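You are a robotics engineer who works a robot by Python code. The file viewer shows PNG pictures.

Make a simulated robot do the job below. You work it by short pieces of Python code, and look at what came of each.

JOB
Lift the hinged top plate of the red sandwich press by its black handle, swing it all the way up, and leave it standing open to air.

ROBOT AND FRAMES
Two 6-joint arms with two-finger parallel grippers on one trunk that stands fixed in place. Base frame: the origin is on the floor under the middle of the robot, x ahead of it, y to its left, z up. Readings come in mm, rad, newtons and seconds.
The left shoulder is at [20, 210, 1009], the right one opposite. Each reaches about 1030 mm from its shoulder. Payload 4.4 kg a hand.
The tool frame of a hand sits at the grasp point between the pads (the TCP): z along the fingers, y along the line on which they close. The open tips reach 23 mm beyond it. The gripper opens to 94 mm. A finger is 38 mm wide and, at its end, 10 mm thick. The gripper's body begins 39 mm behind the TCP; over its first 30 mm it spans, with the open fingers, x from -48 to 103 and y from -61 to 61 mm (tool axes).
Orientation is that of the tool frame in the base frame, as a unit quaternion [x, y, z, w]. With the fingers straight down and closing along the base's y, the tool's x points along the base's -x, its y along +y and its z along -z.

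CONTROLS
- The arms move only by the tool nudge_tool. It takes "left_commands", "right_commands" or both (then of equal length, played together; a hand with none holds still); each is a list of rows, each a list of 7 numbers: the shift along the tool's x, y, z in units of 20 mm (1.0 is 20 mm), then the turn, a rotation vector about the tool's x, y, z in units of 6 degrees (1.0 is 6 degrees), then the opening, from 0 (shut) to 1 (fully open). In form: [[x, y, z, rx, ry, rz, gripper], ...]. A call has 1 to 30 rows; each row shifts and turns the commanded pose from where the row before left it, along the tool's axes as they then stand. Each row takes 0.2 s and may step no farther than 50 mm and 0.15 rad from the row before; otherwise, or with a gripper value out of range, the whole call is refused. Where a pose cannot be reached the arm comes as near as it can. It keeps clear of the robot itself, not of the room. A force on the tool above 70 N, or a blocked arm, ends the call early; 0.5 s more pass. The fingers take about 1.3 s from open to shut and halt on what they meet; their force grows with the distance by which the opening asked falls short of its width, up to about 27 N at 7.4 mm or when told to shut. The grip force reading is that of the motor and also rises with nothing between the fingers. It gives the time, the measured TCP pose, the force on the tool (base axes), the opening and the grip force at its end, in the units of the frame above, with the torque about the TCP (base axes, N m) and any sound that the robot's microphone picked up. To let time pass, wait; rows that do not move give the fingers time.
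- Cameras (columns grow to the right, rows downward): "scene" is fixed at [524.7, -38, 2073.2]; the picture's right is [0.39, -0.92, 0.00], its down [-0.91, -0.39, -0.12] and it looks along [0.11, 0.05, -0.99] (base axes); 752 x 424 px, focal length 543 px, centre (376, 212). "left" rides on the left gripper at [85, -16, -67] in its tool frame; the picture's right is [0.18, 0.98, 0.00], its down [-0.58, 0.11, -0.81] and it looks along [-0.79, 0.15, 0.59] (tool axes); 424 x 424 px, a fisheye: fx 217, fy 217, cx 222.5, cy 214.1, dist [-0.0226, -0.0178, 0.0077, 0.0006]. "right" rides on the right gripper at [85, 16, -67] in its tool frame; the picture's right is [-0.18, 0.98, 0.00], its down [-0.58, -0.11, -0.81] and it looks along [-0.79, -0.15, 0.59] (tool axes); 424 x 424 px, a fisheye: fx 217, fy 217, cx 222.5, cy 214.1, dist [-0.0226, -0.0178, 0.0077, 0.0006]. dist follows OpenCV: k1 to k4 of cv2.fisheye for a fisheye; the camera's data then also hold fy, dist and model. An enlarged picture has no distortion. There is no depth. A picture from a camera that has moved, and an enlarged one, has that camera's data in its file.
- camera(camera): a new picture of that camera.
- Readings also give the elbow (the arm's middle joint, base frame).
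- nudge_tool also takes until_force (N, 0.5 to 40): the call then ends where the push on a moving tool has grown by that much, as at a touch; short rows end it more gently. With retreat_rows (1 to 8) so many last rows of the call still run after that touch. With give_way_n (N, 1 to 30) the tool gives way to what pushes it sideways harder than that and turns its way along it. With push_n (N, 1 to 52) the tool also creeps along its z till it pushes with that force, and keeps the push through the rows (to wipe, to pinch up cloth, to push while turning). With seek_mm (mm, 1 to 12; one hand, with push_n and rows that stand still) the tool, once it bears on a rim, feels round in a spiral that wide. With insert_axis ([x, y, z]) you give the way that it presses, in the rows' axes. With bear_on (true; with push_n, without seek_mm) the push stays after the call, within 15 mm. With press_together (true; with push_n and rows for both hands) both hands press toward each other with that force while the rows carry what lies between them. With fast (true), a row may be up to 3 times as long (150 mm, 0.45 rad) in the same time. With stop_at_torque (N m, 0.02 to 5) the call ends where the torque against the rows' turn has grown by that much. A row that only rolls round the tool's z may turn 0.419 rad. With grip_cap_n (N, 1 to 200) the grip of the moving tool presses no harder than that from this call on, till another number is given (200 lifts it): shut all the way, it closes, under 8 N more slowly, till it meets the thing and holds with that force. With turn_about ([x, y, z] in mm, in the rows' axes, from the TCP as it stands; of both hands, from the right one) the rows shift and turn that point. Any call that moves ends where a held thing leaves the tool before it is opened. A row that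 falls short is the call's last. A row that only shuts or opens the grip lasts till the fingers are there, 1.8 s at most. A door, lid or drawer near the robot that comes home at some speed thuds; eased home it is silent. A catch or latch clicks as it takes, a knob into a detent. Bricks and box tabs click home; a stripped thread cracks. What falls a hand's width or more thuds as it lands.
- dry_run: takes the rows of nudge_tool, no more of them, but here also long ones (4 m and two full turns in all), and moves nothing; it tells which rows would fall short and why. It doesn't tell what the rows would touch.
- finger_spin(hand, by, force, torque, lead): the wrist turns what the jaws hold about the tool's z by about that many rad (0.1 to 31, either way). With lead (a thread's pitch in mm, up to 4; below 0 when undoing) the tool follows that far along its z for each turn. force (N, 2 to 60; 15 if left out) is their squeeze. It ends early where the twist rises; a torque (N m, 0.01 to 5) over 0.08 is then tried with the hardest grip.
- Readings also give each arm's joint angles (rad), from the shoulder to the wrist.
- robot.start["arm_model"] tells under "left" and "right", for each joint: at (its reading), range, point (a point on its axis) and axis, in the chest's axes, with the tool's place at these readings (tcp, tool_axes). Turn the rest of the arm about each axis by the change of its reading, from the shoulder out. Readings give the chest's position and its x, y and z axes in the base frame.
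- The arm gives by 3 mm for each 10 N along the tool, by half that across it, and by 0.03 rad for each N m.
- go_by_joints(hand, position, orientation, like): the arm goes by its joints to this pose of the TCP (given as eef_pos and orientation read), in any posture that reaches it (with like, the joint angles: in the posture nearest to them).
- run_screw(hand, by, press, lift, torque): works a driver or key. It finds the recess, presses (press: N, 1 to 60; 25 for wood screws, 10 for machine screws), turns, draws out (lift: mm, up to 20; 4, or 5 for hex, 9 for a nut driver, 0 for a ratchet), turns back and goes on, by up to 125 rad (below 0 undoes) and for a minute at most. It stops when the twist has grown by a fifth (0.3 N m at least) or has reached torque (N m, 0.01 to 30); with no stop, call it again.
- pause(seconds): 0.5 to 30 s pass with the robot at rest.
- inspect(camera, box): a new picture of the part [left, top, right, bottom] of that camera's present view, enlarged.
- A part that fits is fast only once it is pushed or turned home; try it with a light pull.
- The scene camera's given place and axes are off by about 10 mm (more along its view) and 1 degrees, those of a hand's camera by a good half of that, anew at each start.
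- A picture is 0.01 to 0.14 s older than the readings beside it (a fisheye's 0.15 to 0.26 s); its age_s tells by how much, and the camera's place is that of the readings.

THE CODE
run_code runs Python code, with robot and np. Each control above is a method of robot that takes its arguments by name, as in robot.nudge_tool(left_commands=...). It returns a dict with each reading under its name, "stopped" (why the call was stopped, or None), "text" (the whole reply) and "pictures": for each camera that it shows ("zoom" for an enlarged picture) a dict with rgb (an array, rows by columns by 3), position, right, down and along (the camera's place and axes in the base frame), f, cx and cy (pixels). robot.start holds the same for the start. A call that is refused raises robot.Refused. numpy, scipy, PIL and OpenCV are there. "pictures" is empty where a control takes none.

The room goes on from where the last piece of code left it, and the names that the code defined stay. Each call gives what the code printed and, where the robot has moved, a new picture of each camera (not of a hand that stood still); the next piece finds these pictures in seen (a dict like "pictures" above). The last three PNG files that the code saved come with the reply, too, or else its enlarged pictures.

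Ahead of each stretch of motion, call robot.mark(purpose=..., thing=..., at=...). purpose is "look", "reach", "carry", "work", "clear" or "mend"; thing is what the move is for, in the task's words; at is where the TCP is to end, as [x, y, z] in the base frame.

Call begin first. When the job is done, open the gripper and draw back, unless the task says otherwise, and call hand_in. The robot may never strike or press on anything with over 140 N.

Request:
begin()

```text
The code runs in /workdir/runs/start0.
time_s: 0.0
left_eef_pos: [501.5, 171.8, 1381.7]
left_orientation: [-0.001, 1.0, -0.001, 0.0]
left_wrist_force: [-0.4, 0.7, -0.4]
left_moment: [-0.01, 0.02, 0.01]
left_width: 93.8
left_grasp_force: 0.0
left_joint angles: [-0.564, 0.253, 0.0, 1.318, -0.298, 1.754, 0.536]
left_elbow: [150.6, 281.3, 1453.7]
right_eef_pos: [425.3, -143.9, 1451.4]
right_orientation: [0.0, 1.0, 0.0, 0.0]
right_wrist_force: [0.8, -0.5, -0.3]
right_moment: [-0.02, 0.01, -0.04]
right_width: 94.1
right_grasp_force: 0.1
right_joint angles: [-0.733, 0.18, 0.0, 1.267, -0.274, 1.922, 0.668]
right_elbow: [112.2, -285.8, 1462.4]
chest position: [0.2, -0.6, 1008.7]
chest axes: [[1.0, 0.0, 0.0], [0.0, 1.0, 0.0], [0.0, 0.0, 1.0]]
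at 0 s; pictures: scene, right, left
```

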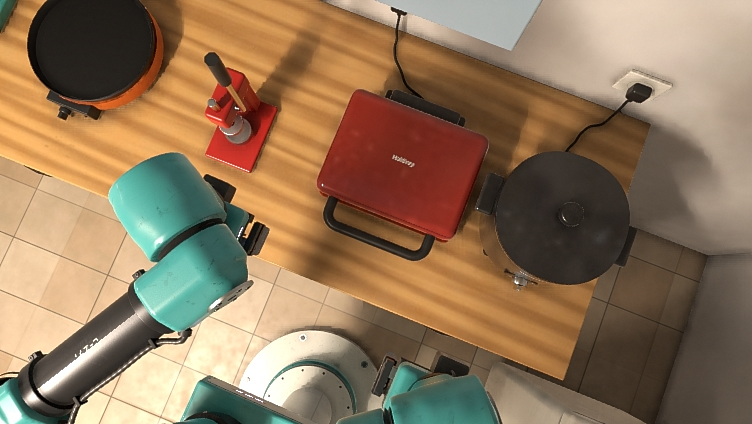

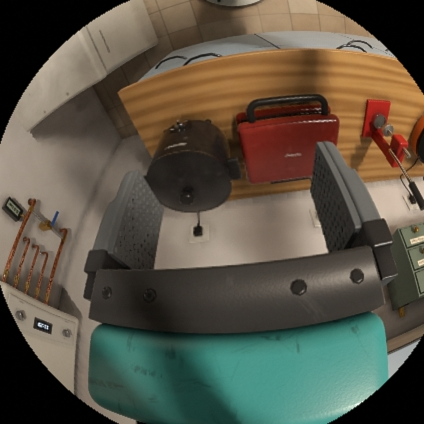

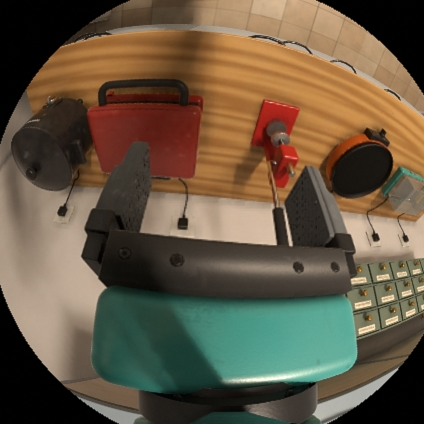

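```python
import json
print({k:(type(v)) for k,v in robot.start.items()})
for c,p in robot.start['pictures'].items():
    print(c,{k:v for k,v in p.items() if k!='rgb'})
print(json.dumps(robot.start['arm_model'],default=str))
zs=robot.inspect(camera='scene',box=[290,70,520,280])
zl=robot.inspect(camera='left',box=[70,60,220,200])
zr=robot.inspect(camera='right',box=[220,75,355,200])
for z in (zs,zl,zr):
    p=z['pictures']['zoom'];print(p['rgb'].shape,{k:v for k,v in p.items() if k!='rgb'})
```

```text
{'stopped': <class 'NoneType'>, 'text': <class 'str'>, 'time_s': <class 'float'>, 'left_eef_pos': <class 'list'>, 'left_orientation': <class 'list'>, 'left_wrist_force': <class 'list'>, 'left_moment': <class 'list'>, 'left_width': <class 'float'>, 'left_grasp_force': <class 'float'>, 'left_joint angles': <class 'list'>, 'left_elbow': <class 'list'>, 'right_eef_pos': <class 'list'>, 'right_orientation': <class 'list'>, 'right_wrist_force': <class 'list'>, 'right_moment': <class 'list'>, 'right_width': <class 'float'>, 'right_grasp_force': <class 'float'>, 'right_joint angles': <class 'list'>, 'right_elbow': <class 'list'>, 'chest position': <class 'list'>, 'chest axes': <class 'list'>, 'pictures': <class 'dict'>, 'arm_model': <class 'dict'>}
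scene {'position': array([ 524.7,  -38. , 2073.2]), 'right': array([ 0.3943, -0.919 ,  0.    ]), 'down': array([-0.9125, -0.3916, -0.1184]), 'along': array([ 0.1088,  0.0467, -0.993 ]), 'f': 542.6, 'cx': 376.0, 'cy': 212.0, 'age_s': 0.07}
right {'position': array([ 341.9, -128.2, 1518.6]), 'right': array([1.852e-01, 9.827e-01, 5.000e-04]), 'down': array([ 0.5816, -0.1101,  0.806 ]), 'along': array([ 0.7921, -0.1491, -0.5919]), 'f': 217.0, 'cx': 222.5, 'cy': 214.1, 'fy': 217.0, 'dist': array([-0.0226, -0.0178,  0.0077,  0.0006]), 'model': 'fisheye', 'age_s': 0.238}
left {'position': array([ 417.3,  155.7, 1451. ]), 'right': array([-0.1853,  0.9827, -0.0013]), 'down': array([0.5802, 0.1105, 0.8069]), 'along': array([ 0.7931,  0.1488, -0.5907]), 'f': 217.0, 'cx': 222.5, 'cy': 214.1, 'fy': 217.0, 'dist': array([-0.0226, -0.0178,  0.0077,  0.0006]), 'model': 'fisheye', 'age_s': 0.202}
{"left": {"at": [-0.56304, 0.2529, 0.0, 1.31842, -0.29863, 1.75353, 0.53512], "range": [[-2.25147, 2.25147], [-1.46608, 2.05949], [0.0, 0.0], [0.03491, 2.56563], [-2.86234, 2.86234], [-2.00713, 2.00713], [-3.00197, 3.00197]], "point": [[20.0, 148.4, -167.7], [20.0, 209.6, 0.0], [49.7, 238.6, 134.0], [152.5, 282.8, 444.3], [252.8, 237.4, 504.5], [501.8, 171.8, 550.4], [501.8, 171.7, 480.4]], "axis": [[0.0, 0.3429, 0.9394], [0.5338, 0.7944, -0.29], [0.0, 0.0, 0.0], [0.5338, 0.7944, -0.29], [-0.8456, 0.5016, -0.1826], [0.5103, 0.86, -0.0008], [-0.0004, 0.0012, 1.0]], "slides": [false, false, false, false, false, false, false], "tcp": [501.9, 171.6, 373.4], "tool_axes": [[-1.0, 0.0004, -0.0004], [0.0004, 1.0, -0.0012], [0.0004, -0.0012, -1.0]]}, "right": {"at": [-0.73374, 0.17994, 0.0, 1.26659, -0.27471, 1.92231, 0.66829], "range": [[-2.25147, 2.25147], [-1.46608, 2.05949], [0.0, 0.0], [0.03491, 2.56563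], [-2.86234, 2.86234], [-2.00713, 2.00713], [-3.00197, 3.00197]], "point": [[20.0, -148.4, -167.7], [20.0, -209.6, 0.0], [38.7, -241.1, 135.4], [112.1, -286.8, 453.7], [195.7, -235.0, 531.6], [425.1, -143.9, 618.3], [425.1, -143.9, 548.3]], "axis": [[0.0, 0.3429, -0.9394], [-0.6697, 0.6976, 0.2547], [0.0, 0.0, 0.0], [-0.6697, 0.6976, 0.2547], [0.7369, 0.5818, 0.3442], [-0.6197, 0.7849, 0.0], [0.0, 0.0, -1.0]], "slides": [false, false, false, false, false, false, false], "tcp": [425.1, -143.9, 441.3], "tool_axes": [[-1.0, 0.0, 0.0], [0.0, 1.0, 0.0], [0.0, 0.0, -1.0]]}}
(424, 752, 3) {'position': array([ 524.7,  -38. , 2073.2]), 'right': array([ 0.3943, -0.919 ,  0.    ]), 'down': array([-0.9125, -0.3916, -0.1184]), 'along': array([ 0.1088,  0.0467, -0.993 ]), 'f': 1095.5, 'cx': 317.4, 'cy': 286.7, 'age_s': 0.07}
(424, 424, 3) {'position': array([ 417.3,  155.7, 1451. ]), 'right': array([-0.1853,  0.9827, -0.0013]), 'down': array([0.5802, 0.1105, 0.8069]), 'along': array([ 0.7931,  0.1488, -0.5907]), 'f': 361.7, 'cx': 428.1, 'cy': 439.9, 'age_s': 0.202}
(424, 424, 3) {'position': array([ 341.9, -128.2, 1518.6]), 'right': array([1.852e-01, 9.827e-01, 5.000e-04]), 'down': array([ 0.5816, -0.1101,  0.806 ]), 'along': array([ 0.7921, -0.1491, -0.5919]), 'f': 471.6, 'cx': 6.2, 'cy': 446.5, 'age_s': 0.238}
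at 0 s; pictures: 002_zoom.png, 003_zoom.png, 004_zoom.png
```

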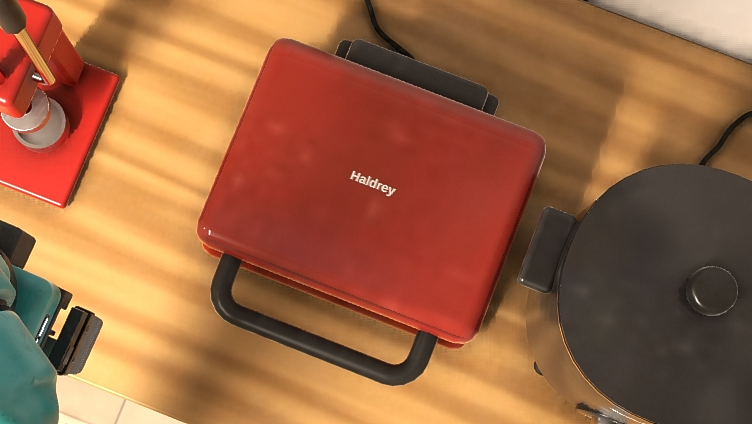

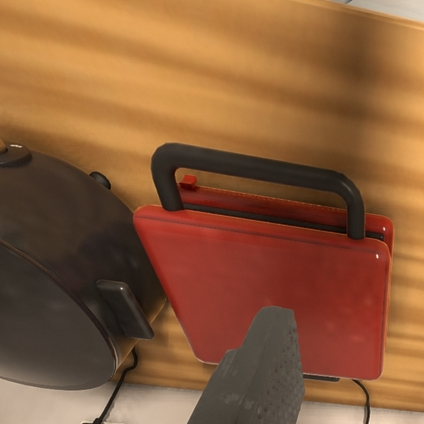

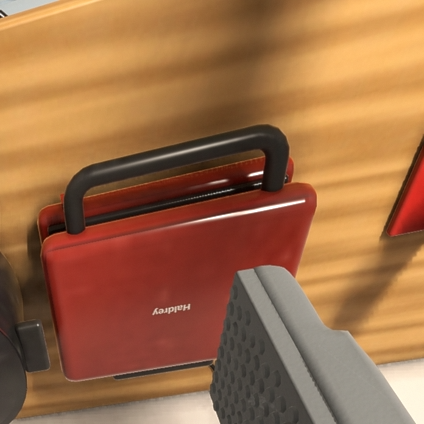

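```python
from PIL import Image, ImageDraw
import cv2
from scipy.spatial.transform import Rotation as R
def ray(p,u,v):
    if p.get('model')=='fisheye':
        K=np.array([[p['f'],0,p['cx']],[0,p['fy'],p['cy']],[0,0,1.]])
        x,y=cv2.fisheye.undistortPoints(np.array([[[u,v]]],float),K,np.array(p['dist'],float))[0,0]
    else:
        x,y=(u-p['cx'])/p['f'],(v-p['cy'])/p['f']
    d=x*p['right']+y*p['down']+p['along']
    return np.array(p['position'],float),d/np.linalg.norm(d)
def tri(*rs):
    A=np.zeros((3,3));b=np.zeros(3)
    for o,d in rs:
        M=np.eye(3)-np.outer(d,d);A+=M;b+=M@o
    X=np.linalg.solve(A,b)
    return X.round(1),[round(float(np.linalg.norm(np.cross(X-o,d))),1) for o,d in rs]
def proj(p,X):
    d=np.array(X,float)-p['position'];c=np.array([d@p['right'],d@p['down'],d@p['along']])
    if p.get('model')=='fisheye':
        r=np.hypot(c[0],c[1]);th=np.arctan2(r,c[2]);k=p['dist']
        td=th*(1+k[0]*th**2+k[1]*th**4+k[2]*th**6+k[3]*th**8)
        return np.array([p['cx']+p['f']*td*c[0]/r,p['cy']+p['fy']*td*c[1]/r])
    return np.array([p['cx']+p['f']*c[0]/c[2],p['cy']+p['f']*c[1]/c[2]])
def onz(r,z):
    o,d=r;return o+d*(z-o[2])/d[2]
ZS,ZL,ZR=[z['pictures']['zoom'] for z in (zs,zl,zr)]
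def big(p,name,s=2):
    im=Image.fromarray(p['rgb']);im=im.resize((im.width*s,im.height*s),Image.LANCZOS);im.save(name)
big(ZS,'a.png');big(ZL,'b.png');big(ZR,'c.png')
```

```text
at 0 s; pictures: a.png, b.png, c.png
```

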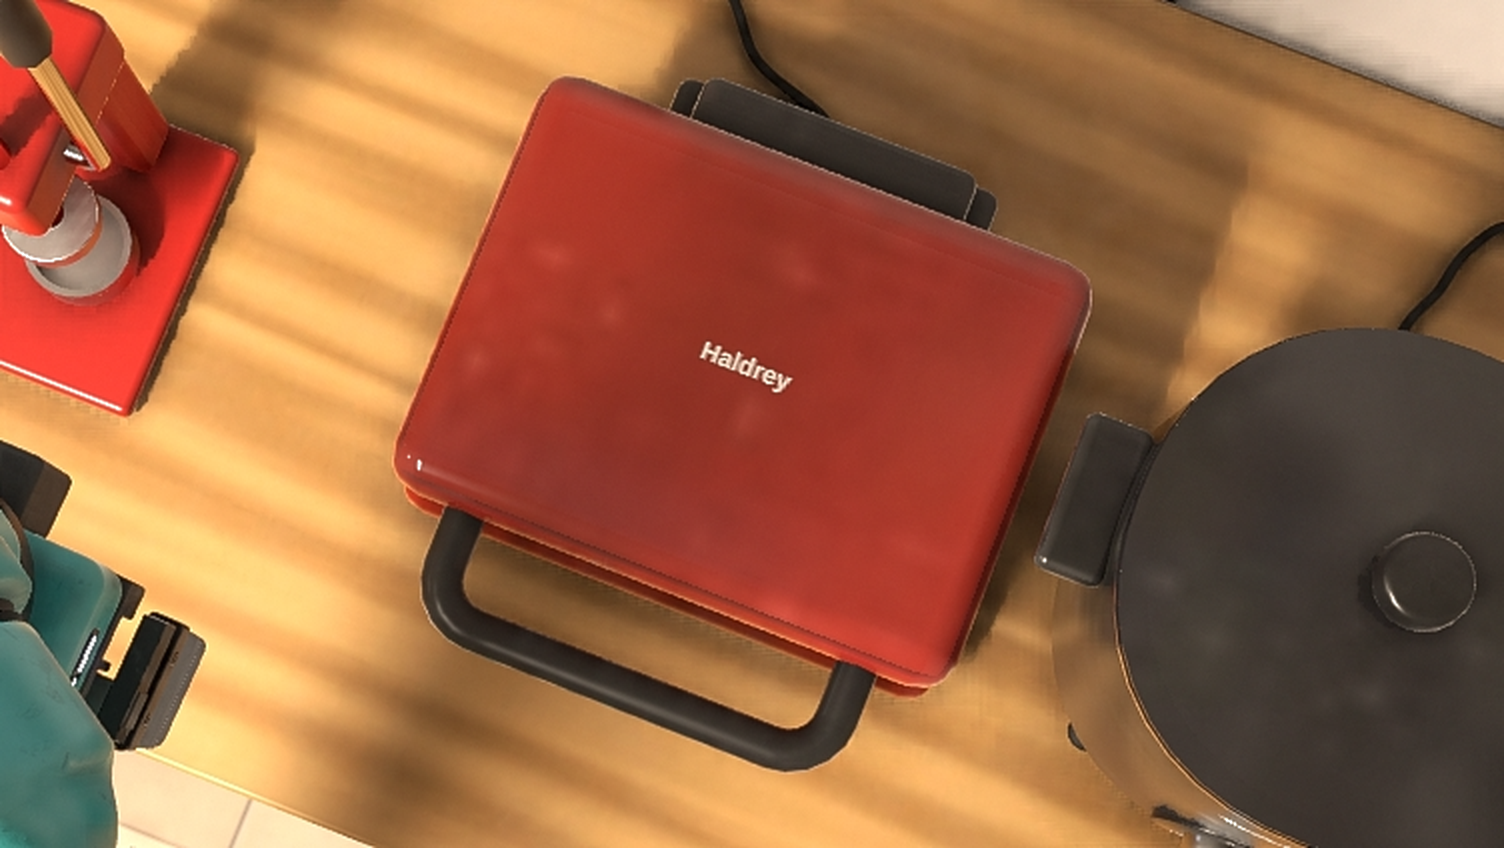

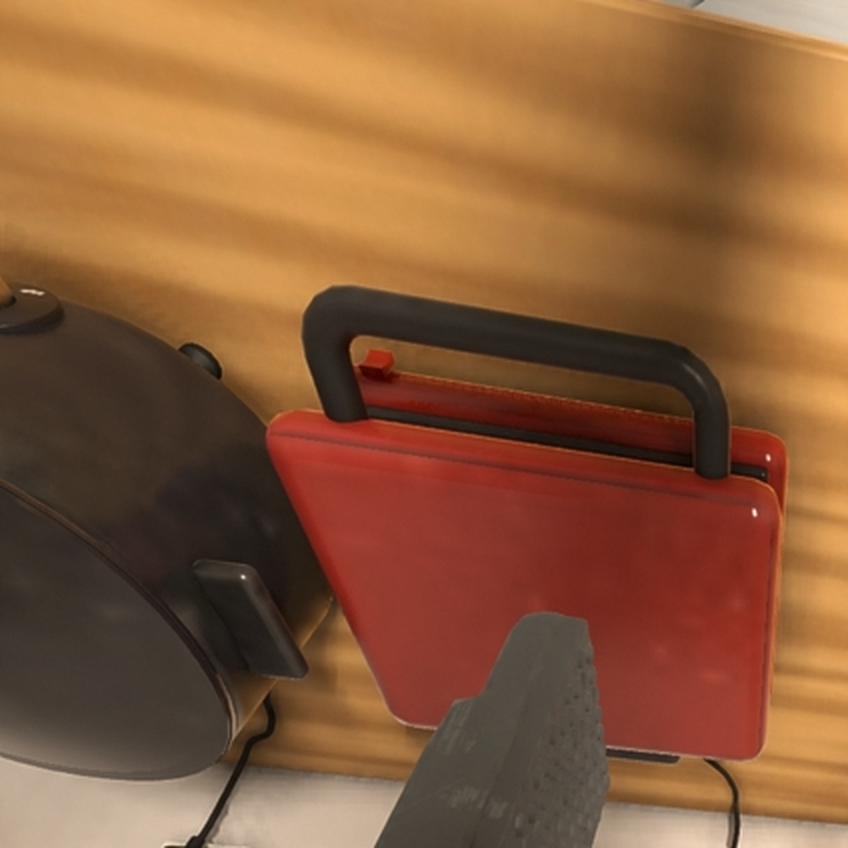

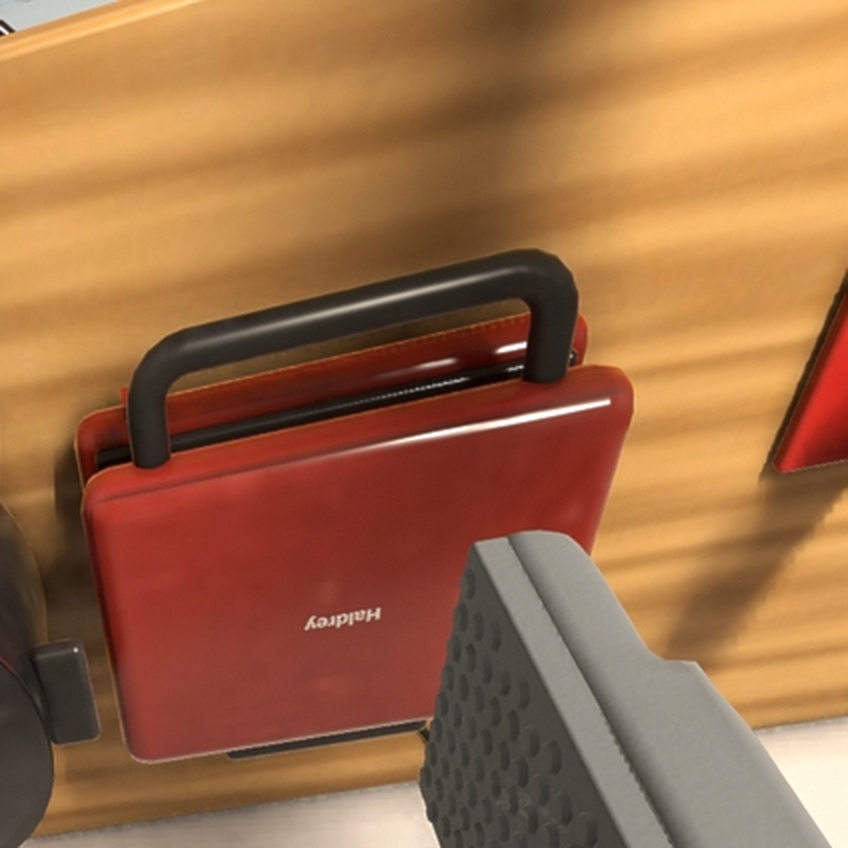

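```python
def r2(p,u,v,s=2): return ray(p,(u+.5)/s-.5,(v+.5)/s-.5)
print('hL',tri(r2(ZS,430,623),r2(ZL,711,369),r2(ZR,559,264)), tri(r2(ZL,711,369),r2(ZR,559,264)))
print('hR',tri(r2(ZS,822,763),r2(ZL,315,300),r2(ZR,144,361)), tri(r2(ZL,315,300),r2(ZR,144,361)))
print('rootL',tri(r2(ZS,463,512),r2(ZL,711,468),r2(ZR,545,374)),tri(r2(ZL,711,468),r2(ZR,545,374)))
print('rootR',tri(r2(ZS,858,668),r2(ZL,347,412),r2(ZR,152,459)),tri(r2(ZL,347,412),r2(ZR,152,459)))
print('logo',tri(r2(ZS,746,367),r2(ZR,343,619)))
print('backR',tri(r2(ZS,1085,275),r2(ZL,402,722),r2(ZR,138,760)),tri(r2(ZL,402,722),r2(ZR,138,760)))
print('backL',tri(r2(ZS,560,80),r2(ZL,760,755)))
print('frontL',tri(r2(ZS,398,475),r2(ZL,773,487),r2(ZR,626,373)))
print('frontR',tri(r2(ZS,940,684),r2(ZL,273,418),r2(ZR,89,480)))
S0,L0,R0=[robot.start['pictures'][k] for k in('scene','left','right')]
big(S0,'a.png');big(L0,'b.png',3);big(R0,'c.png',3)
```

```text
hL (array([582.2, 101.8, 989. ]), [4.9, 4.1, 1.5]) (array([584.7, 104.9, 985. ]), [1.3, 1.3])
hR (array([ 595.4, -105.3,  976.1]), [4.4, 1.8, 2.8]) (array([ 595.2, -102.6,  977.8]), [0.4, 0.4])
rootL (array([636.3, 106.5, 991.5]), [2.9, 0.4, 2.6]) (array([633.5, 107.2, 995.5]), [0.5, 0.5])
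rootR (array([ 646. , -103.9,  985.5]), [3.8, 2.2, 1.8]) (array([ 647.4, -102.4,  984.6]), [0.2, 0.2])
logo (array([ 752.8,    4.4, 1026.2]), [2.8, 2.8])
backR (array([ 868.6, -131.3, 1009.7]), [3.6, 2.6, 2.0]) (array([ 872.3, -130.5, 1007.1]), [1.2, 1.2])
backL (array([860.9, 151.1, 997.6]), [3.8, 3.8])
frontL (array([638.8, 144.1, 998.6]), [4.6, 2.0, 3.5])
frontR (array([ 653.4, -143.4,  989.1]), [4.1, 2.8, 3.6])
at 0 s; pictures: a.png, b.png, c.png
```

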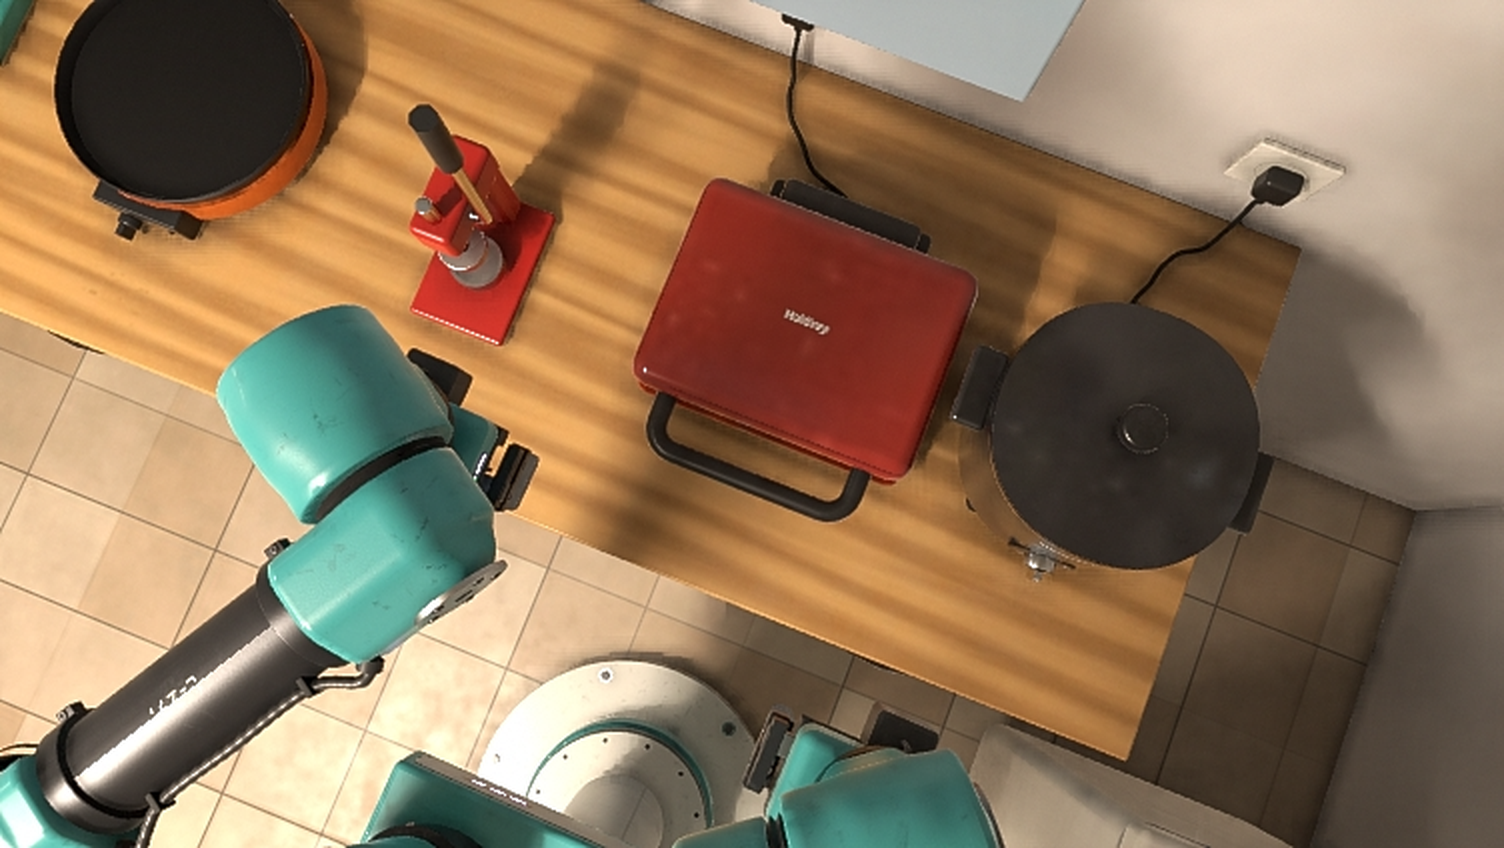

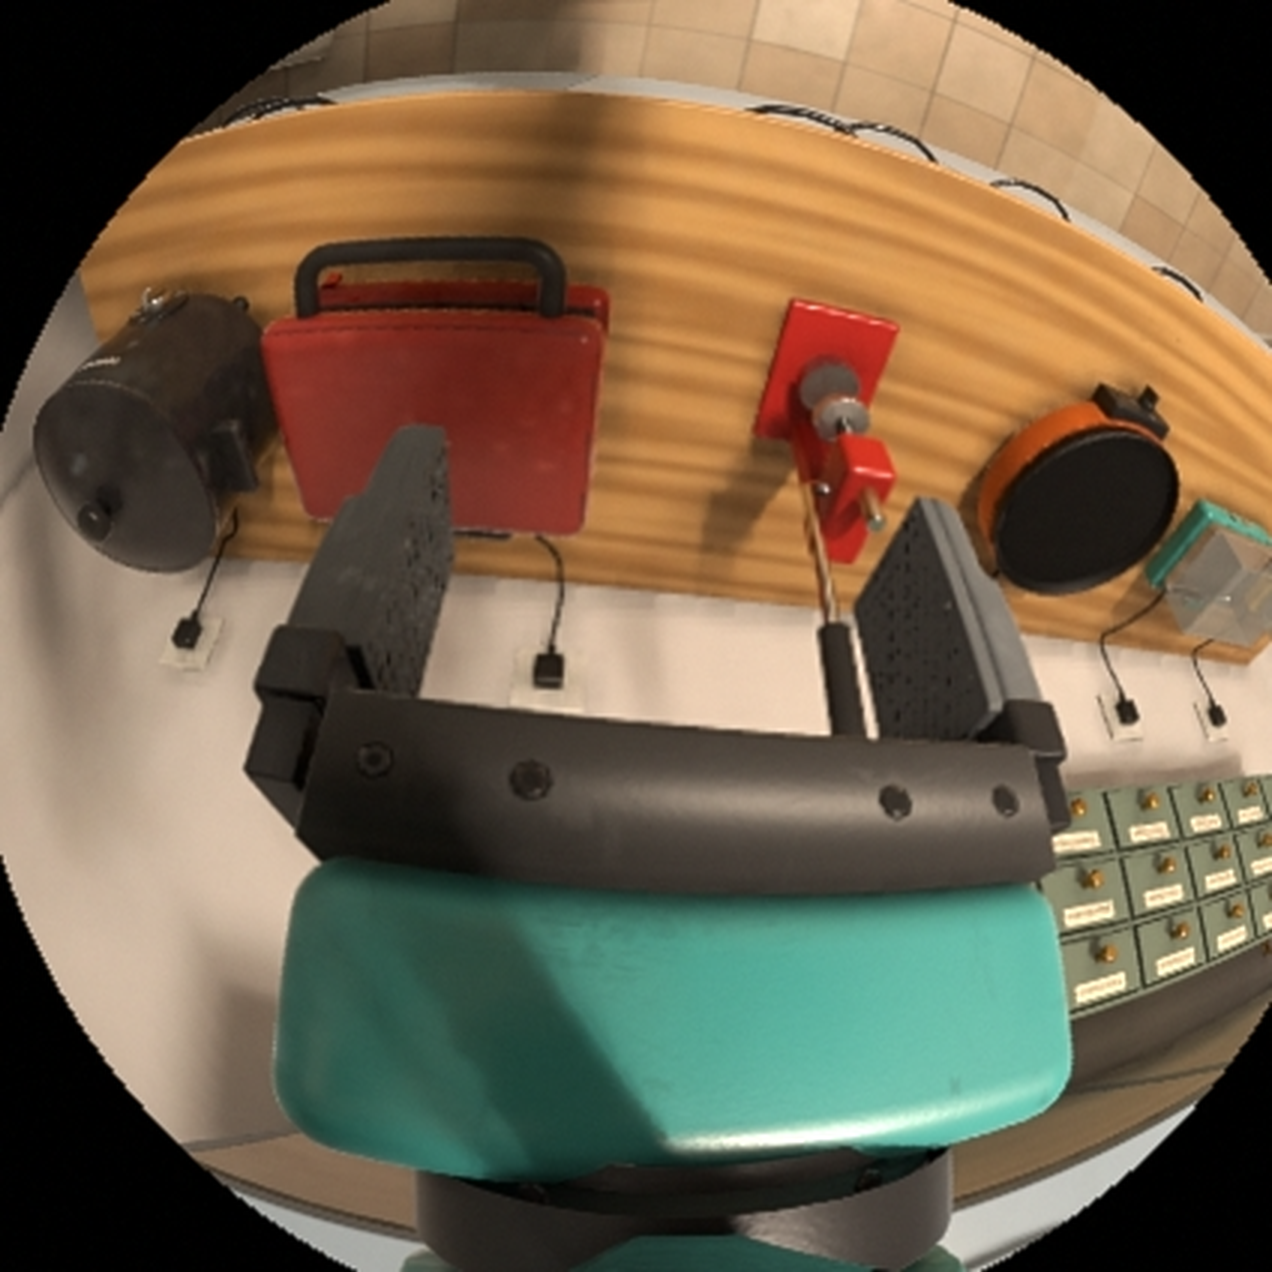

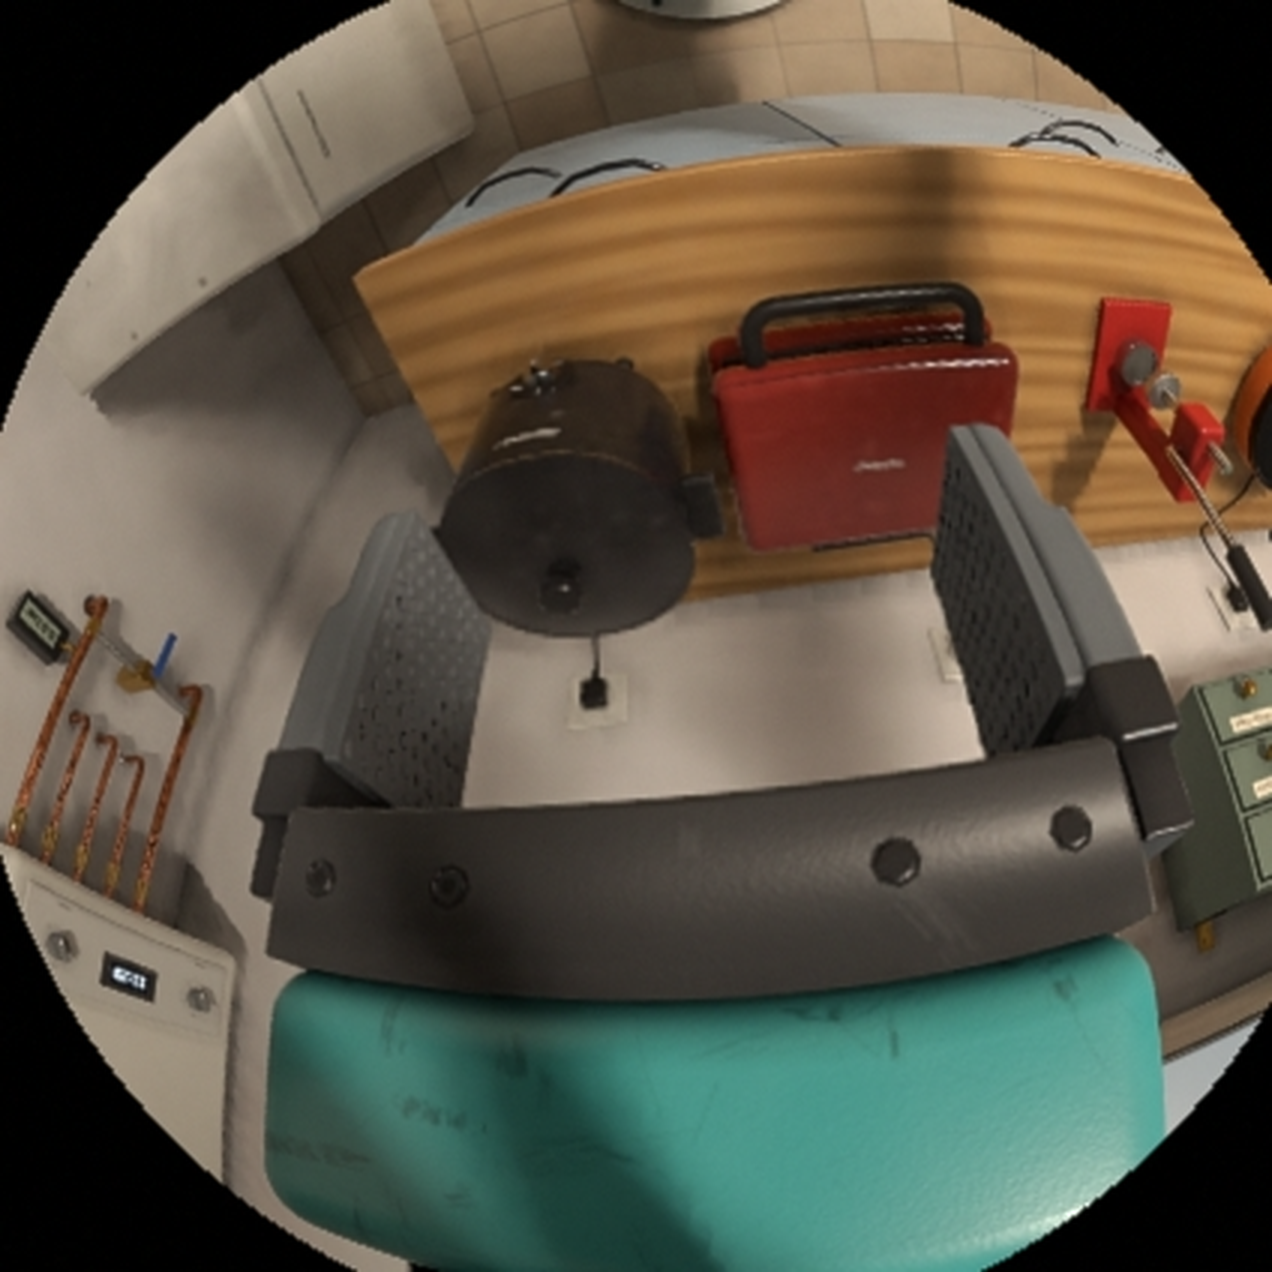

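```python
print('counter corner',tri(r2(S0,1127,759),r2(R0,354,277,3)))
print('badge base FR',tri(r2(S0,502,344),r2(L0,791,299,3),r2(R0,1102,298,3)))
print('badge base FL',tri(r2(S0,411,309),r2(L0,899,323,3),r2(R0,1170,303,3)))
print('badge base BR',tri(r2(S0,554,214),r2(L0,754,435,3),r2(R0,1087,409,3)))
print('urn knob',tri(r2(S0,1143,427),r2(L0,92,517,3),r2(R0,559,594,3)))
print('urn handle',tri(r2(S0,975,385),r2(L0,232,455,3),r2(R0,705,505,3)))
print('plug urn',tri(r2(S0,1278,185),r2(L0,187,632,3),r2(R0,594,692,3)))
print('lever grip',tri(r2(S0,450,165),r2(L0,834,627,3),r2(R0,1236,550,3)))
def onx(r,x):
    o,d=r;return o+d*(x-o[0])/d[0]
for z in (890,900,910):
    print(z,'back',onz(r2(S0,1299,247),z),onz(r2(S0,650,5),z),'front',onz(r2(S0,1127,759),z),onz(r2(S0,10,315),z))
# cabinet lower front edge
for t in (1400,1450,1500,1550,1600,1650):
    print(t,onz(r2(S0,1022,100),t).round(),onz(r2(S0,760,2),t).round())
for x in (700,750,800,850,1050):
    print(x,onx(r2(L0,1100,1175,3),x).round(),onx(r2(L0,350,1215,3),x).round(),onx(r2(R0,1200,1048,3),x).round(),'| wall',onx(r2(L0,1150,1092,3),x).round(),onx(r2(L0,250,1135,3),x).round(),onx(r2(R0,1200,1012,3),x).round())
zh=robot.inspect(camera='scene',box=[365,75,490,145])
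zb=robot.inspect(camera='scene',box=[315,190,445,265])
```

```text
counter corner (array([ 482.7, -485.4,  897.4]), [0.7, 0.7])
badge base FR (array([622.3, 305.7, 904.8]), [4.3, 2.1, 6.3])
badge base FL (array([617.8, 413.5, 903.6]), [4.6, 3.0, 6.6])
badge base BR (array([777.8, 312.9, 908.8]), [3.9, 2.0, 5.6])
urn knob (array([ 761.6, -308.8, 1130.1]), [0.9, 3.4, 4.1])
urn handle (array([ 754.3, -170.5, 1050.5]), [1.1, 1.8, 0.9])
plug urn (array([1059.7, -367.4, 1045.4]), [3.1, 3.9, 4.2])
lever grip (array([ 714.9,  321.2, 1205.9]), [5.7, 4.2, 7.0])
890 back [1079.60274339 -465.82673667  890.        ] [1054.69644494  317.84872244  890.        ] front [ 482.87089019 -487.54998615  890.        ] [441.59313148 824.32480925 890.        ]
900 back [1074.912896   -462.21089204  900.        ] [1050.21709703  314.84121126  900.        ] front [ 483.22441546 -483.75054408  900.        ] [442.29552219 817.03673615 900.        ]
910 back [1070.22304861 -458.59504741  910.        ] [1045.73774912  311.83370008  910.        ] front [ 483.57794072 -479.95110201  910.        ] [442.9979129  809.74866305 910.        ]
1400 [ 862.  -83. 1400.] [ 857.   99. 1400.]
1450 [ 837.  -80. 1450.] [ 832.   89. 1450.]
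1500 [ 812.  -77. 1500.] [ 807.   79. 1500.]
1550 [ 787.  -73. 1550.] [ 783.   69. 1550.]
1600 [ 762.  -70. 1600.] [ 758.   58. 1600.]
1650 [ 737.  -66. 1650.] [ 733.   48. 1650.]
700 [ 700.  453. 1573.] [ 700.   77. 1547.] [ 700.  113. 1580.] | wall [ 700.  503. 1533.] [ 700.   30. 1521.] [ 700.  116. 1557.]
750 [ 750.  505. 1594.] [ 750.   63. 1564.] [ 750.  147. 1588.] | wall [ 750.  564. 1548.] [ 750.    8. 1533.] [ 750.  150. 1562.]
800 [ 800.  558. 1616.] [ 800.   49. 1581.] [ 800.  181. 1597.] | wall [ 800.  625. 1562.] [ 800.  -14. 1546.] [ 800.  184. 1568.]
850 [ 850.  611. 1637.] [ 850.   36. 1598.] [ 850.  214. 1606.] | wall [ 850.  687. 1577.] [ 850.  -36. 1558.] [ 850.  218. 1573.]
1050 [1050.  821. 1723.] [1050.  -20. 1666.] [1050.  349. 1640.] | wall [1050.  932. 1635.] [1050. -125. 1608.] [1050.  354. 1595.]
at 0 s; pictures: 005_zoom.png, 006_zoom.png
```

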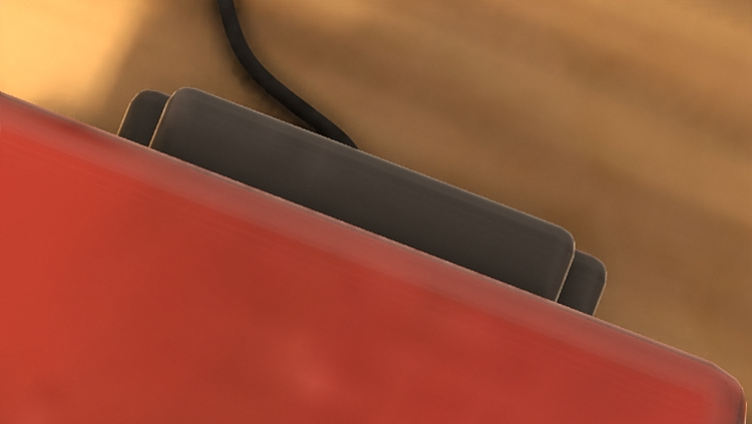

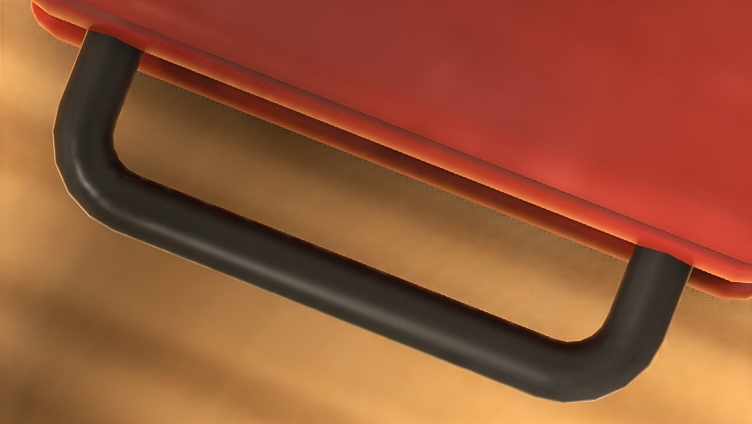

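```python
from scipy.optimize import least_squares
from scipy.spatial.transform import Slerp
ZH=zh['pictures']['zoom'];ZB=zb['pictures']['zoom']
for z in (975,1000):
    print(z,[onz(ray(ZH,*q),z).round(1) for q in [(178,84),(579,232),(150,147),(556,302),(138,87),(610,260)]])
print([onz(ray(ZB,*q),982).round(1) for q in [(160,185),(540,335),(140,234),(520,390),(300,241),(280,291)]])
AM=robot.start['arm_model'];CH=np.array(robot.start['chest position'])
def fk(h,q,pts=False):
    m=AM[h];Rm=np.eye(3);t=np.zeros(3);P=[]
    for i in range(7):
        a=np.array(m['axis'][i]);p=np.array(m['point'][i]);P.append(Rm@p+t+CH)
        if np.linalg.norm(a)<.5: continue
        Ri=R.from_rotvec(a/np.linalg.norm(a)*(q[i]-m['at'][i])).as_matrix()
        t=t+Rm@(p-Ri@p);Rm=Rm@Ri
    o=(Rm@np.array(m['tcp'])+t+CH,Rm@np.array(m['tool_axes']).T)
    return o+(P,) if pts else o
IDX=[0,1,3,4,5,6]
def ik(h,pos,Rt,q0):
    rg=np.array(AM[h]['range'])[IDX]
    def f(x):
        q=np.zeros(7);q[IDX]=x;p,Rm=fk(h,q)
        return np.r_[p-pos,200*R.from_matrix(Rm@Rt.T).as_rotvec()]
    s=least_squares(f,np.clip(np.array(q0)[IDX],rg[:,0]+1e-4,rg[:,1]-1e-4),bounds=(rg[:,0],rg[:,1]))
    q=np.zeros(7);q[IDX]=s.x;return q,np.linalg.norm(s.fun)
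yaw=np.radians(2.5)
def tool(pitch,sg,yaw=yaw):
    F=np.array([np.cos(yaw),np.sin(yaw),0]);A=np.array([-np.sin(yaw),np.cos(yaw),0])
    z=F*np.cos(np.radians(pitch))-np.array([0,0,1.])*np.sin(np.radians(pitch));x=sg*A
    return np.c_[x,np.cross(z,x),z]
B=np.array([589,0,982.]);H=np.array([884,13,975.]);A=np.array([-np.sin(yaw),np.cos(yaw),0])
def arc(a): return H+R.from_rotvec(A*np.radians(a)).apply(B-H)
np.set_printoptions(suppress=True,precision=2,linewidth=160)
for h in('left','right'):
  for sg in(1,-1):
    print(h,sg)
    q=np.array(robot.start[h+'_joint angles']);p0=np.array(robot.start[h+'_eef_pos']);R0_=R.from_quat(robot.start[h+'_orientation'])
    Rt=tool(15,sg);pre=B-80*Rt[:,2]
    sl=Slerp([0,1],R.concatenate([R0_,R.from_matrix(Rt)]))
    for i,s in enumerate(np.linspace(0,1,21)):
        q,e=ik(h,p0+(pre-p0)*s,sl(s).as_matrix(),q)
        if i%5==0: print('  in',s,q,round(e,1),fk(h,q,1)[2][3].round())
    for a in range(0,116,5):
        q,e=ik(h,arc(a),tool(15,sg),q)
        if a%15==0 or a>100: print('  arc',a,q,round(e,1),fk(h,q,1)[2][3].round())
```

```text
975 [array([899.4,  80.4, 975. ]), array([905.3, -67.9, 975. ]), array([874.7,  80.5, 975. ]), array([879.1, -70. , 975. ]), array([892.9,  92.8, 975. ]), array([900.3, -81.5, 975. ])]
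1000 [array([ 890.9,   77.7, 1000. ]), array([ 896.7,  -67.2, 1000. ]), array([ 866.7,   77.8, 1000. ]), array([ 871.1,  -69.3, 1000. ]), array([ 884.5,   89.8, 1000. ]), array([ 891.8,  -80.5, 1000. ])]
[array([597. ,  68.2, 982. ]), array([601.1, -77.3, 982. ]), array([578.1,  67.8, 982. ]), array([580.4, -78.4, 982. ]), array([598.3,  14.3, 982. ]), array([579.1,  13.8, 982. ])]
left 1
  in 0.0 [-0.56  0.25  0.    1.32 -0.3   1.75  0.54] 0.0 [ 152.  283. 1453.]
  in 0.25 [-0.66  0.2   0.    1.79 -0.64  1.33  0.49] 0.0 [ 125.  288. 1459.]
  in 0.5 [-0.68  0.23  0.    2.18 -1.17  1.01  0.71] 0.0 [ 135.  275. 1459.]
  in 0.75 [-0.58  0.39  0.    2.44 -1.96  1.01  1.12] 0.0 [ 199.  241. 1442.]
  in 1.0 [-0.45  0.68  0.    2.52 -2.57  1.39  1.24] 0.0 [ 315.  191. 1373.]
  arc 0 [-0.35  0.76  0.    2.33 -2.66  1.29  1.19] 0.0 [ 352.  203. 1341.]
  arc 15 [-0.4   0.62  0.    2.28 -2.57  1.14  1.08] 0.0 [ 302.  221. 1384.]
  arc 30 [-0.42  0.54  0.    2.17 -2.48  0.98  0.94] 0.0 [ 270.  235. 1405.]
  arc 45 [-0.42  0.52  0.    1.99 -2.37  0.83  0.78] 0.0 [ 265.  237. 1408.]
  arc 60 [-0.41  0.57  0.    1.76 -2.26  0.71  0.6 ] 0.0 [ 284.  228. 1396.]
  arc 75 [-0.39  0.68  0.    1.49 -2.11  0.6   0.4 ] 0.0 [ 322.  207. 1368.]
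  arc 90 [-0.37  0.85  0.    1.16 -1.89  0.52  0.12] 0.0 [ 373.  175. 1317.]
  arc 105 [-0.38  1.18  0.    0.49 -1.29  0.52 -0.56] 0.0 [ 436.  100. 1197.]
  arc 110 [-0.36  1.25  0.    0.39 -1.26  0.49 -0.6 ] 15.8 [ 446.   94. 1168.]
  arc 115 [-0.34  1.27  0.    0.39 -1.34  0.43 -0.52] 31.9 [ 452.  100. 1156.]
left -1
  in 0.0 [-0.56  0.25  0.    1.32 -0.3   1.75  0.54] 0.0 [ 152.  283. 1453.]
  in 0.25 [-0.57  0.12  0.    1.77 -0.31  1.09  0.98] 0.0 [ 103.  317. 1458.]
  in 0.5 [-0.54  0.1   0.    2.25 -0.97  0.4   1.98] 0.0 [  95.  325. 1457.]
  in 0.75 [-0.5   0.25  0.    2.36 -1.74  0.45  3.  ] 66.7 [ 155.  292. 1450.]
  in 1.0 [-0.57  0.45  0.    2.24 -1.4   0.55  3.  ] 176.6 [ 222.  226. 1432.]
  arc 0 [-0.48  0.59  0.    2.07 -1.46  0.53  3.  ] 168.6 [ 282.  207. 1398.]
  arc 15 [-0.51  0.51  0.    2.04 -1.47  0.57  3.  ] 143.9 [ 249.  221. 1419.]
  arc 30 [-0.53  0.48  0.    1.94 -1.49  0.6   3.  ] 117.1 [ 237.  226. 1424.]
  arc 45 [-0.52  0.51  0.    1.79 -1.52  0.62  3.  ] 90.5 [ 249.  220. 1419.]
  arc 60 [-0.49  0.59  0.    1.6  -1.56  0.61  3.  ] 65.3 [ 279.  206. 1400.]
  arc 75 [-0.45  0.71  0.    1.36 -1.6   0.58  3.  ] 41.0 [ 323.  185. 1366.]
  arc 90 [-0.4   0.88  0.    1.07 -1.63  0.53  3.  ] 16.2 [ 376.  160. 1311.]
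  arc 105 [-0.38  1.18  0.    0.49 -1.28  0.52  2.58] 0.0 [ 437.  100. 1196.]
  arc 110 [-0.36  1.25  0.    0.39 -1.26  0.49  2.54] 15.8 [ 446.   94. 1168.]
  arc 115 [-0.34  1.27  0.    0.39 -1.34  0.43  2.62] 32.0 [ 452.  100. 1156.]
right 1
  in 0.0 [-0.74  0.18  0.    1.26 -0.27  1.93  0.67] 0.0 [ 113. -287. 1462.]
  in 0.25 [-0.7   0.05  0.    1.75 -0.3   1.23  1.06] 0.0 [  68. -332. 1459.]
  in 0.5 [-0.65  0.03  0.    2.23 -0.78  0.5   1.83] 0.0 [  62. -340. 1458.]
  in 0.75 [-0.51  0.19  0.    2.4  -1.76  0.41  3.  ] 59.3 [ 132. -306. 1454.]
  in 1.0 [-0.54  0.42  0.    2.27 -1.46  0.48  3.  ] 171.8 [ 218. -240. 1433.]
  arc 0 [-0.45  0.58  0.    2.08 -1.52  0.45  3.  ] 164.4 [ 281. -217. 1399.]
  arc 15 [-0.49  0.49  0.    2.06 -1.52  0.49  3.  ] 139.5 [ 247. -230. 1419.]
  arc 30 [-0.51  0.47  0.    1.96 -1.53  0.52  3.  ] 112.9 [ 236. -233. 1425.]
  arc 45 [-0.51  0.5   0.    1.81 -1.56  0.54  3.  ] 86.7 [ 248. -225. 1419.]
  arc 60 [-0.49  0.59  0.    1.61 -1.58  0.53  3.  ] 61.8 [ 279. -208. 1400.]
  arc 75 [-0.45  0.72  0.    1.36 -1.62  0.5   3.  ] 37.7 [ 324. -184. 1366.]
  arc 90 [-0.41  0.89  0.    1.07 -1.65  0.46  3.  ] 12.9 [ 376. -155. 1309.]
  arc 105 [-0.41  1.23  0.    0.39 -1.13  0.49  2.41] 3.6 [ 437.  -79. 1180.]
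  arc 110 [-0.39  1.25  0.    0.4  -1.21  0.43  2.49] 20.8 [ 443.  -84. 1168.]
  arc 115 [-0.37  1.28  0.    0.4  -1.3   0.38  2.58] 37.3 [ 449.  -89. 1156.]
right -1
  in 0.0 [-0.74  0.18  0.    1.26 -0.27  1.93  0.67] 0.0 [ 113. -287. 1462.]
  in 0.25 [-0.79  0.12  0.    1.77 -0.6   1.46  0.53] 0.0 [  89. -302. 1464.]
  in 0.5 [-0.78  0.16  0.    2.19 -1.1   1.06  0.66] 0.0 [ 101. -292. 1464.]
  in 0.75 [-0.61  0.32  0.    2.48 -1.98  0.97  1.09] 0.0 [ 174. -257. 1450.]
  in 1.0 [-0.39  0.67  0.    2.53 -2.71  1.36  1.23] 0.0 [ 317. -213. 1372.]
  arc 0 [-0.31  0.75  0.    2.33 -2.77  1.25  1.18] 0.0 [ 352. -218. 1340.]
  arc 15 [-0.36  0.61  0.    2.28 -2.69  1.08  1.09] 0.0 [ 301. -234. 1384.]
  arc 30 [-0.4   0.53  0.    2.16 -2.58  0.91  0.97] 0.0 [ 269. -244. 1405.]
  arc 45 [-0.41  0.52  0.    1.98 -2.47  0.76  0.81] 0.0 [ 265. -243. 1408.]
  arc 60 [-0.41  0.57  0.    1.75 -2.33  0.63  0.63] 0.0 [ 285. -230. 1395.]
  arc 75 [-0.39  0.69  0.    1.48 -2.16  0.52  0.42] 0.0 [ 324. -206. 1366.]
  arc 90 [-0.39  0.87  0.    1.14 -1.88  0.44  0.1 ] 0.0 [ 375. -168. 1313.]
  arc 105 [-0.41  1.23  0.    0.39 -1.13  0.49 -0.73] 3.6 [ 437.  -79. 1180.]
  arc 110 [-0.39  1.25  0.    0.4  -1.21  0.43 -0.65] 20.8 [ 443.  -84. 1168.]
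  arc 115 [-0.37  1.28  0.    0.4  -1.3   0.38 -0.56] 37.3 [ 449.  -89. 1156.]
at 0 s; pictures: none, as the robot has not moved
```

```python
print('knuckle',tri(ray(ZH,575,233),r2(ZR,231,757)),tri(ray(ZH,180,87),r2(ZL,677,762)))
def rows_from(p0,R0m,poses):
    out=[];p=np.array(p0,float);Rm=R0m
    for P,Q,g in poses:
        d=Rm.T@(P-p)/20;w=R.from_matrix(Rm.T@Q).as_rotvec()/np.radians(6)
        out.append([*map(float,d),*map(float,w),float(g)]);p=np.array(P,float);Rm=Q
    return out
def pose(r): return np.array(r['left_eef_pos'],float),R.from_quat(r['left_orientation']).as_matrix()
p0,Q0=pose(robot.start)
G=B+20*A
Qg=tool(16,1);pre=G-65*Qg[:,2]
sl=Slerp([0,1],R.from_matrix([Q0,Qg]))
N=20;poses=[]
ctrl=np.array([490,45,1080.])
for i in range(1,N+1):
    t=i/N;s=0.35*t+0.65*(3*t*t-2*t**3)
    P=(1-s)**2*p0+2*s*(1-s)*(0.5*ctrl+0.25*(p0+pre))+s*s*pre
    poses.append((P,sl(s).as_matrix(),1-0.38*s))
rows=rows_from(p0,Q0,poses)
print(pre,np.linalg.norm(np.array(rows)[:,:3],axis=1).max()*20,np.linalg.norm(np.array(rows)[:,3:6],axis=1).max()*np.radians(6))
print(robot.dry_run(left_commands=rows)['text'])
```

```text
knuckle (array([895.9, -62.5, 997. ]), [3.8, 3.8]) (array([896.3,  80.5, 984.8]), [2.3, 2.3])
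[525.71  17.26 999.92] 28.528661909056506 0.12650069703742312
every row is in reach
at 0 s; pictures: scene
```

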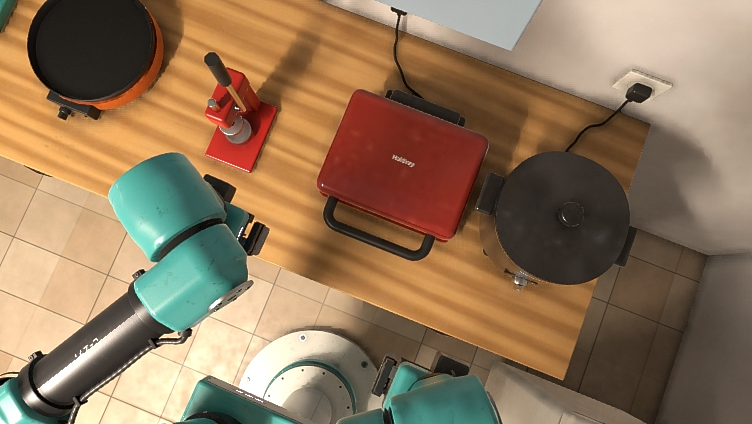

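```python
robot.mark(purpose='reach',thing='black handle of the red sandwich press',at=[float(v) for v in G])
r=robot.nudge_tool(left_commands=rows);print(r['text'])
Pc,Qc=poses[-1][0],poses[-1][1]
L1=robot.camera(camera='left')['pictures']['left'];big(L1,'a.png',3)
print({k:v for k,v in L1.items() if k!='rgb'})
```

```text
time_s: 4.5
left_eef_pos: [524.9, 17.5, 1000.5]
left_orientation: [0.553, 0.576, 0.434, 0.417]
left_wrist_force: [0.4, -0.4, 0.0]
left_moment: [-0.01, 0.01, 0.02]
left_width: 59.0
left_grasp_force: 0.0
left_joint angles: [-0.384, 0.661, 0.0, 2.505, -2.625, 1.344, 1.222]
left_elbow: [315.6, 214.0, 1373.2]
right_eef_pos: [425.4, -143.9, 1451.3]
right_orientation: [0.0, 1.0, 0.0, 0.0]
right_wrist_force: [0.5, 0.0, 0.7]
right_moment: [-0.02, 0.0, -0.01]
right_width: 94.1
right_grasp_force: 0.1
right_joint angles: [-0.733, 0.18, 0.0, 1.267, -0.274, 1.922, 0.668]
right_elbow: [113.4, -285.1, 1460.9]
left joints allow a turn about the tool's z of: [4.189, -1.745]
chest position: [0.3, -0.6, 1008.7]
chest axes: [[1.0, 0.0, 0.0], [0.0, 1.0, 0.0], [0.0, 0.0, 1.0]]
{'position': array([ 453.1,   98.8, 1004.7]), 'right': array([0.26, 0.19, 0.94]), 'down': array([-0.72, -0.61,  0.33]), 'along': array([ 0.64, -0.77, -0.02]), 'f': 217.0, 'cx': 222.5, 'cy': 214.1, 'fy': 217.0, 'dist': array([-0.02, -0.02,  0.01,  0.  ]), 'model': 'fisheye', 'age_s': 0.23}
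at 4 s; pictures: scene, left, a.png
```

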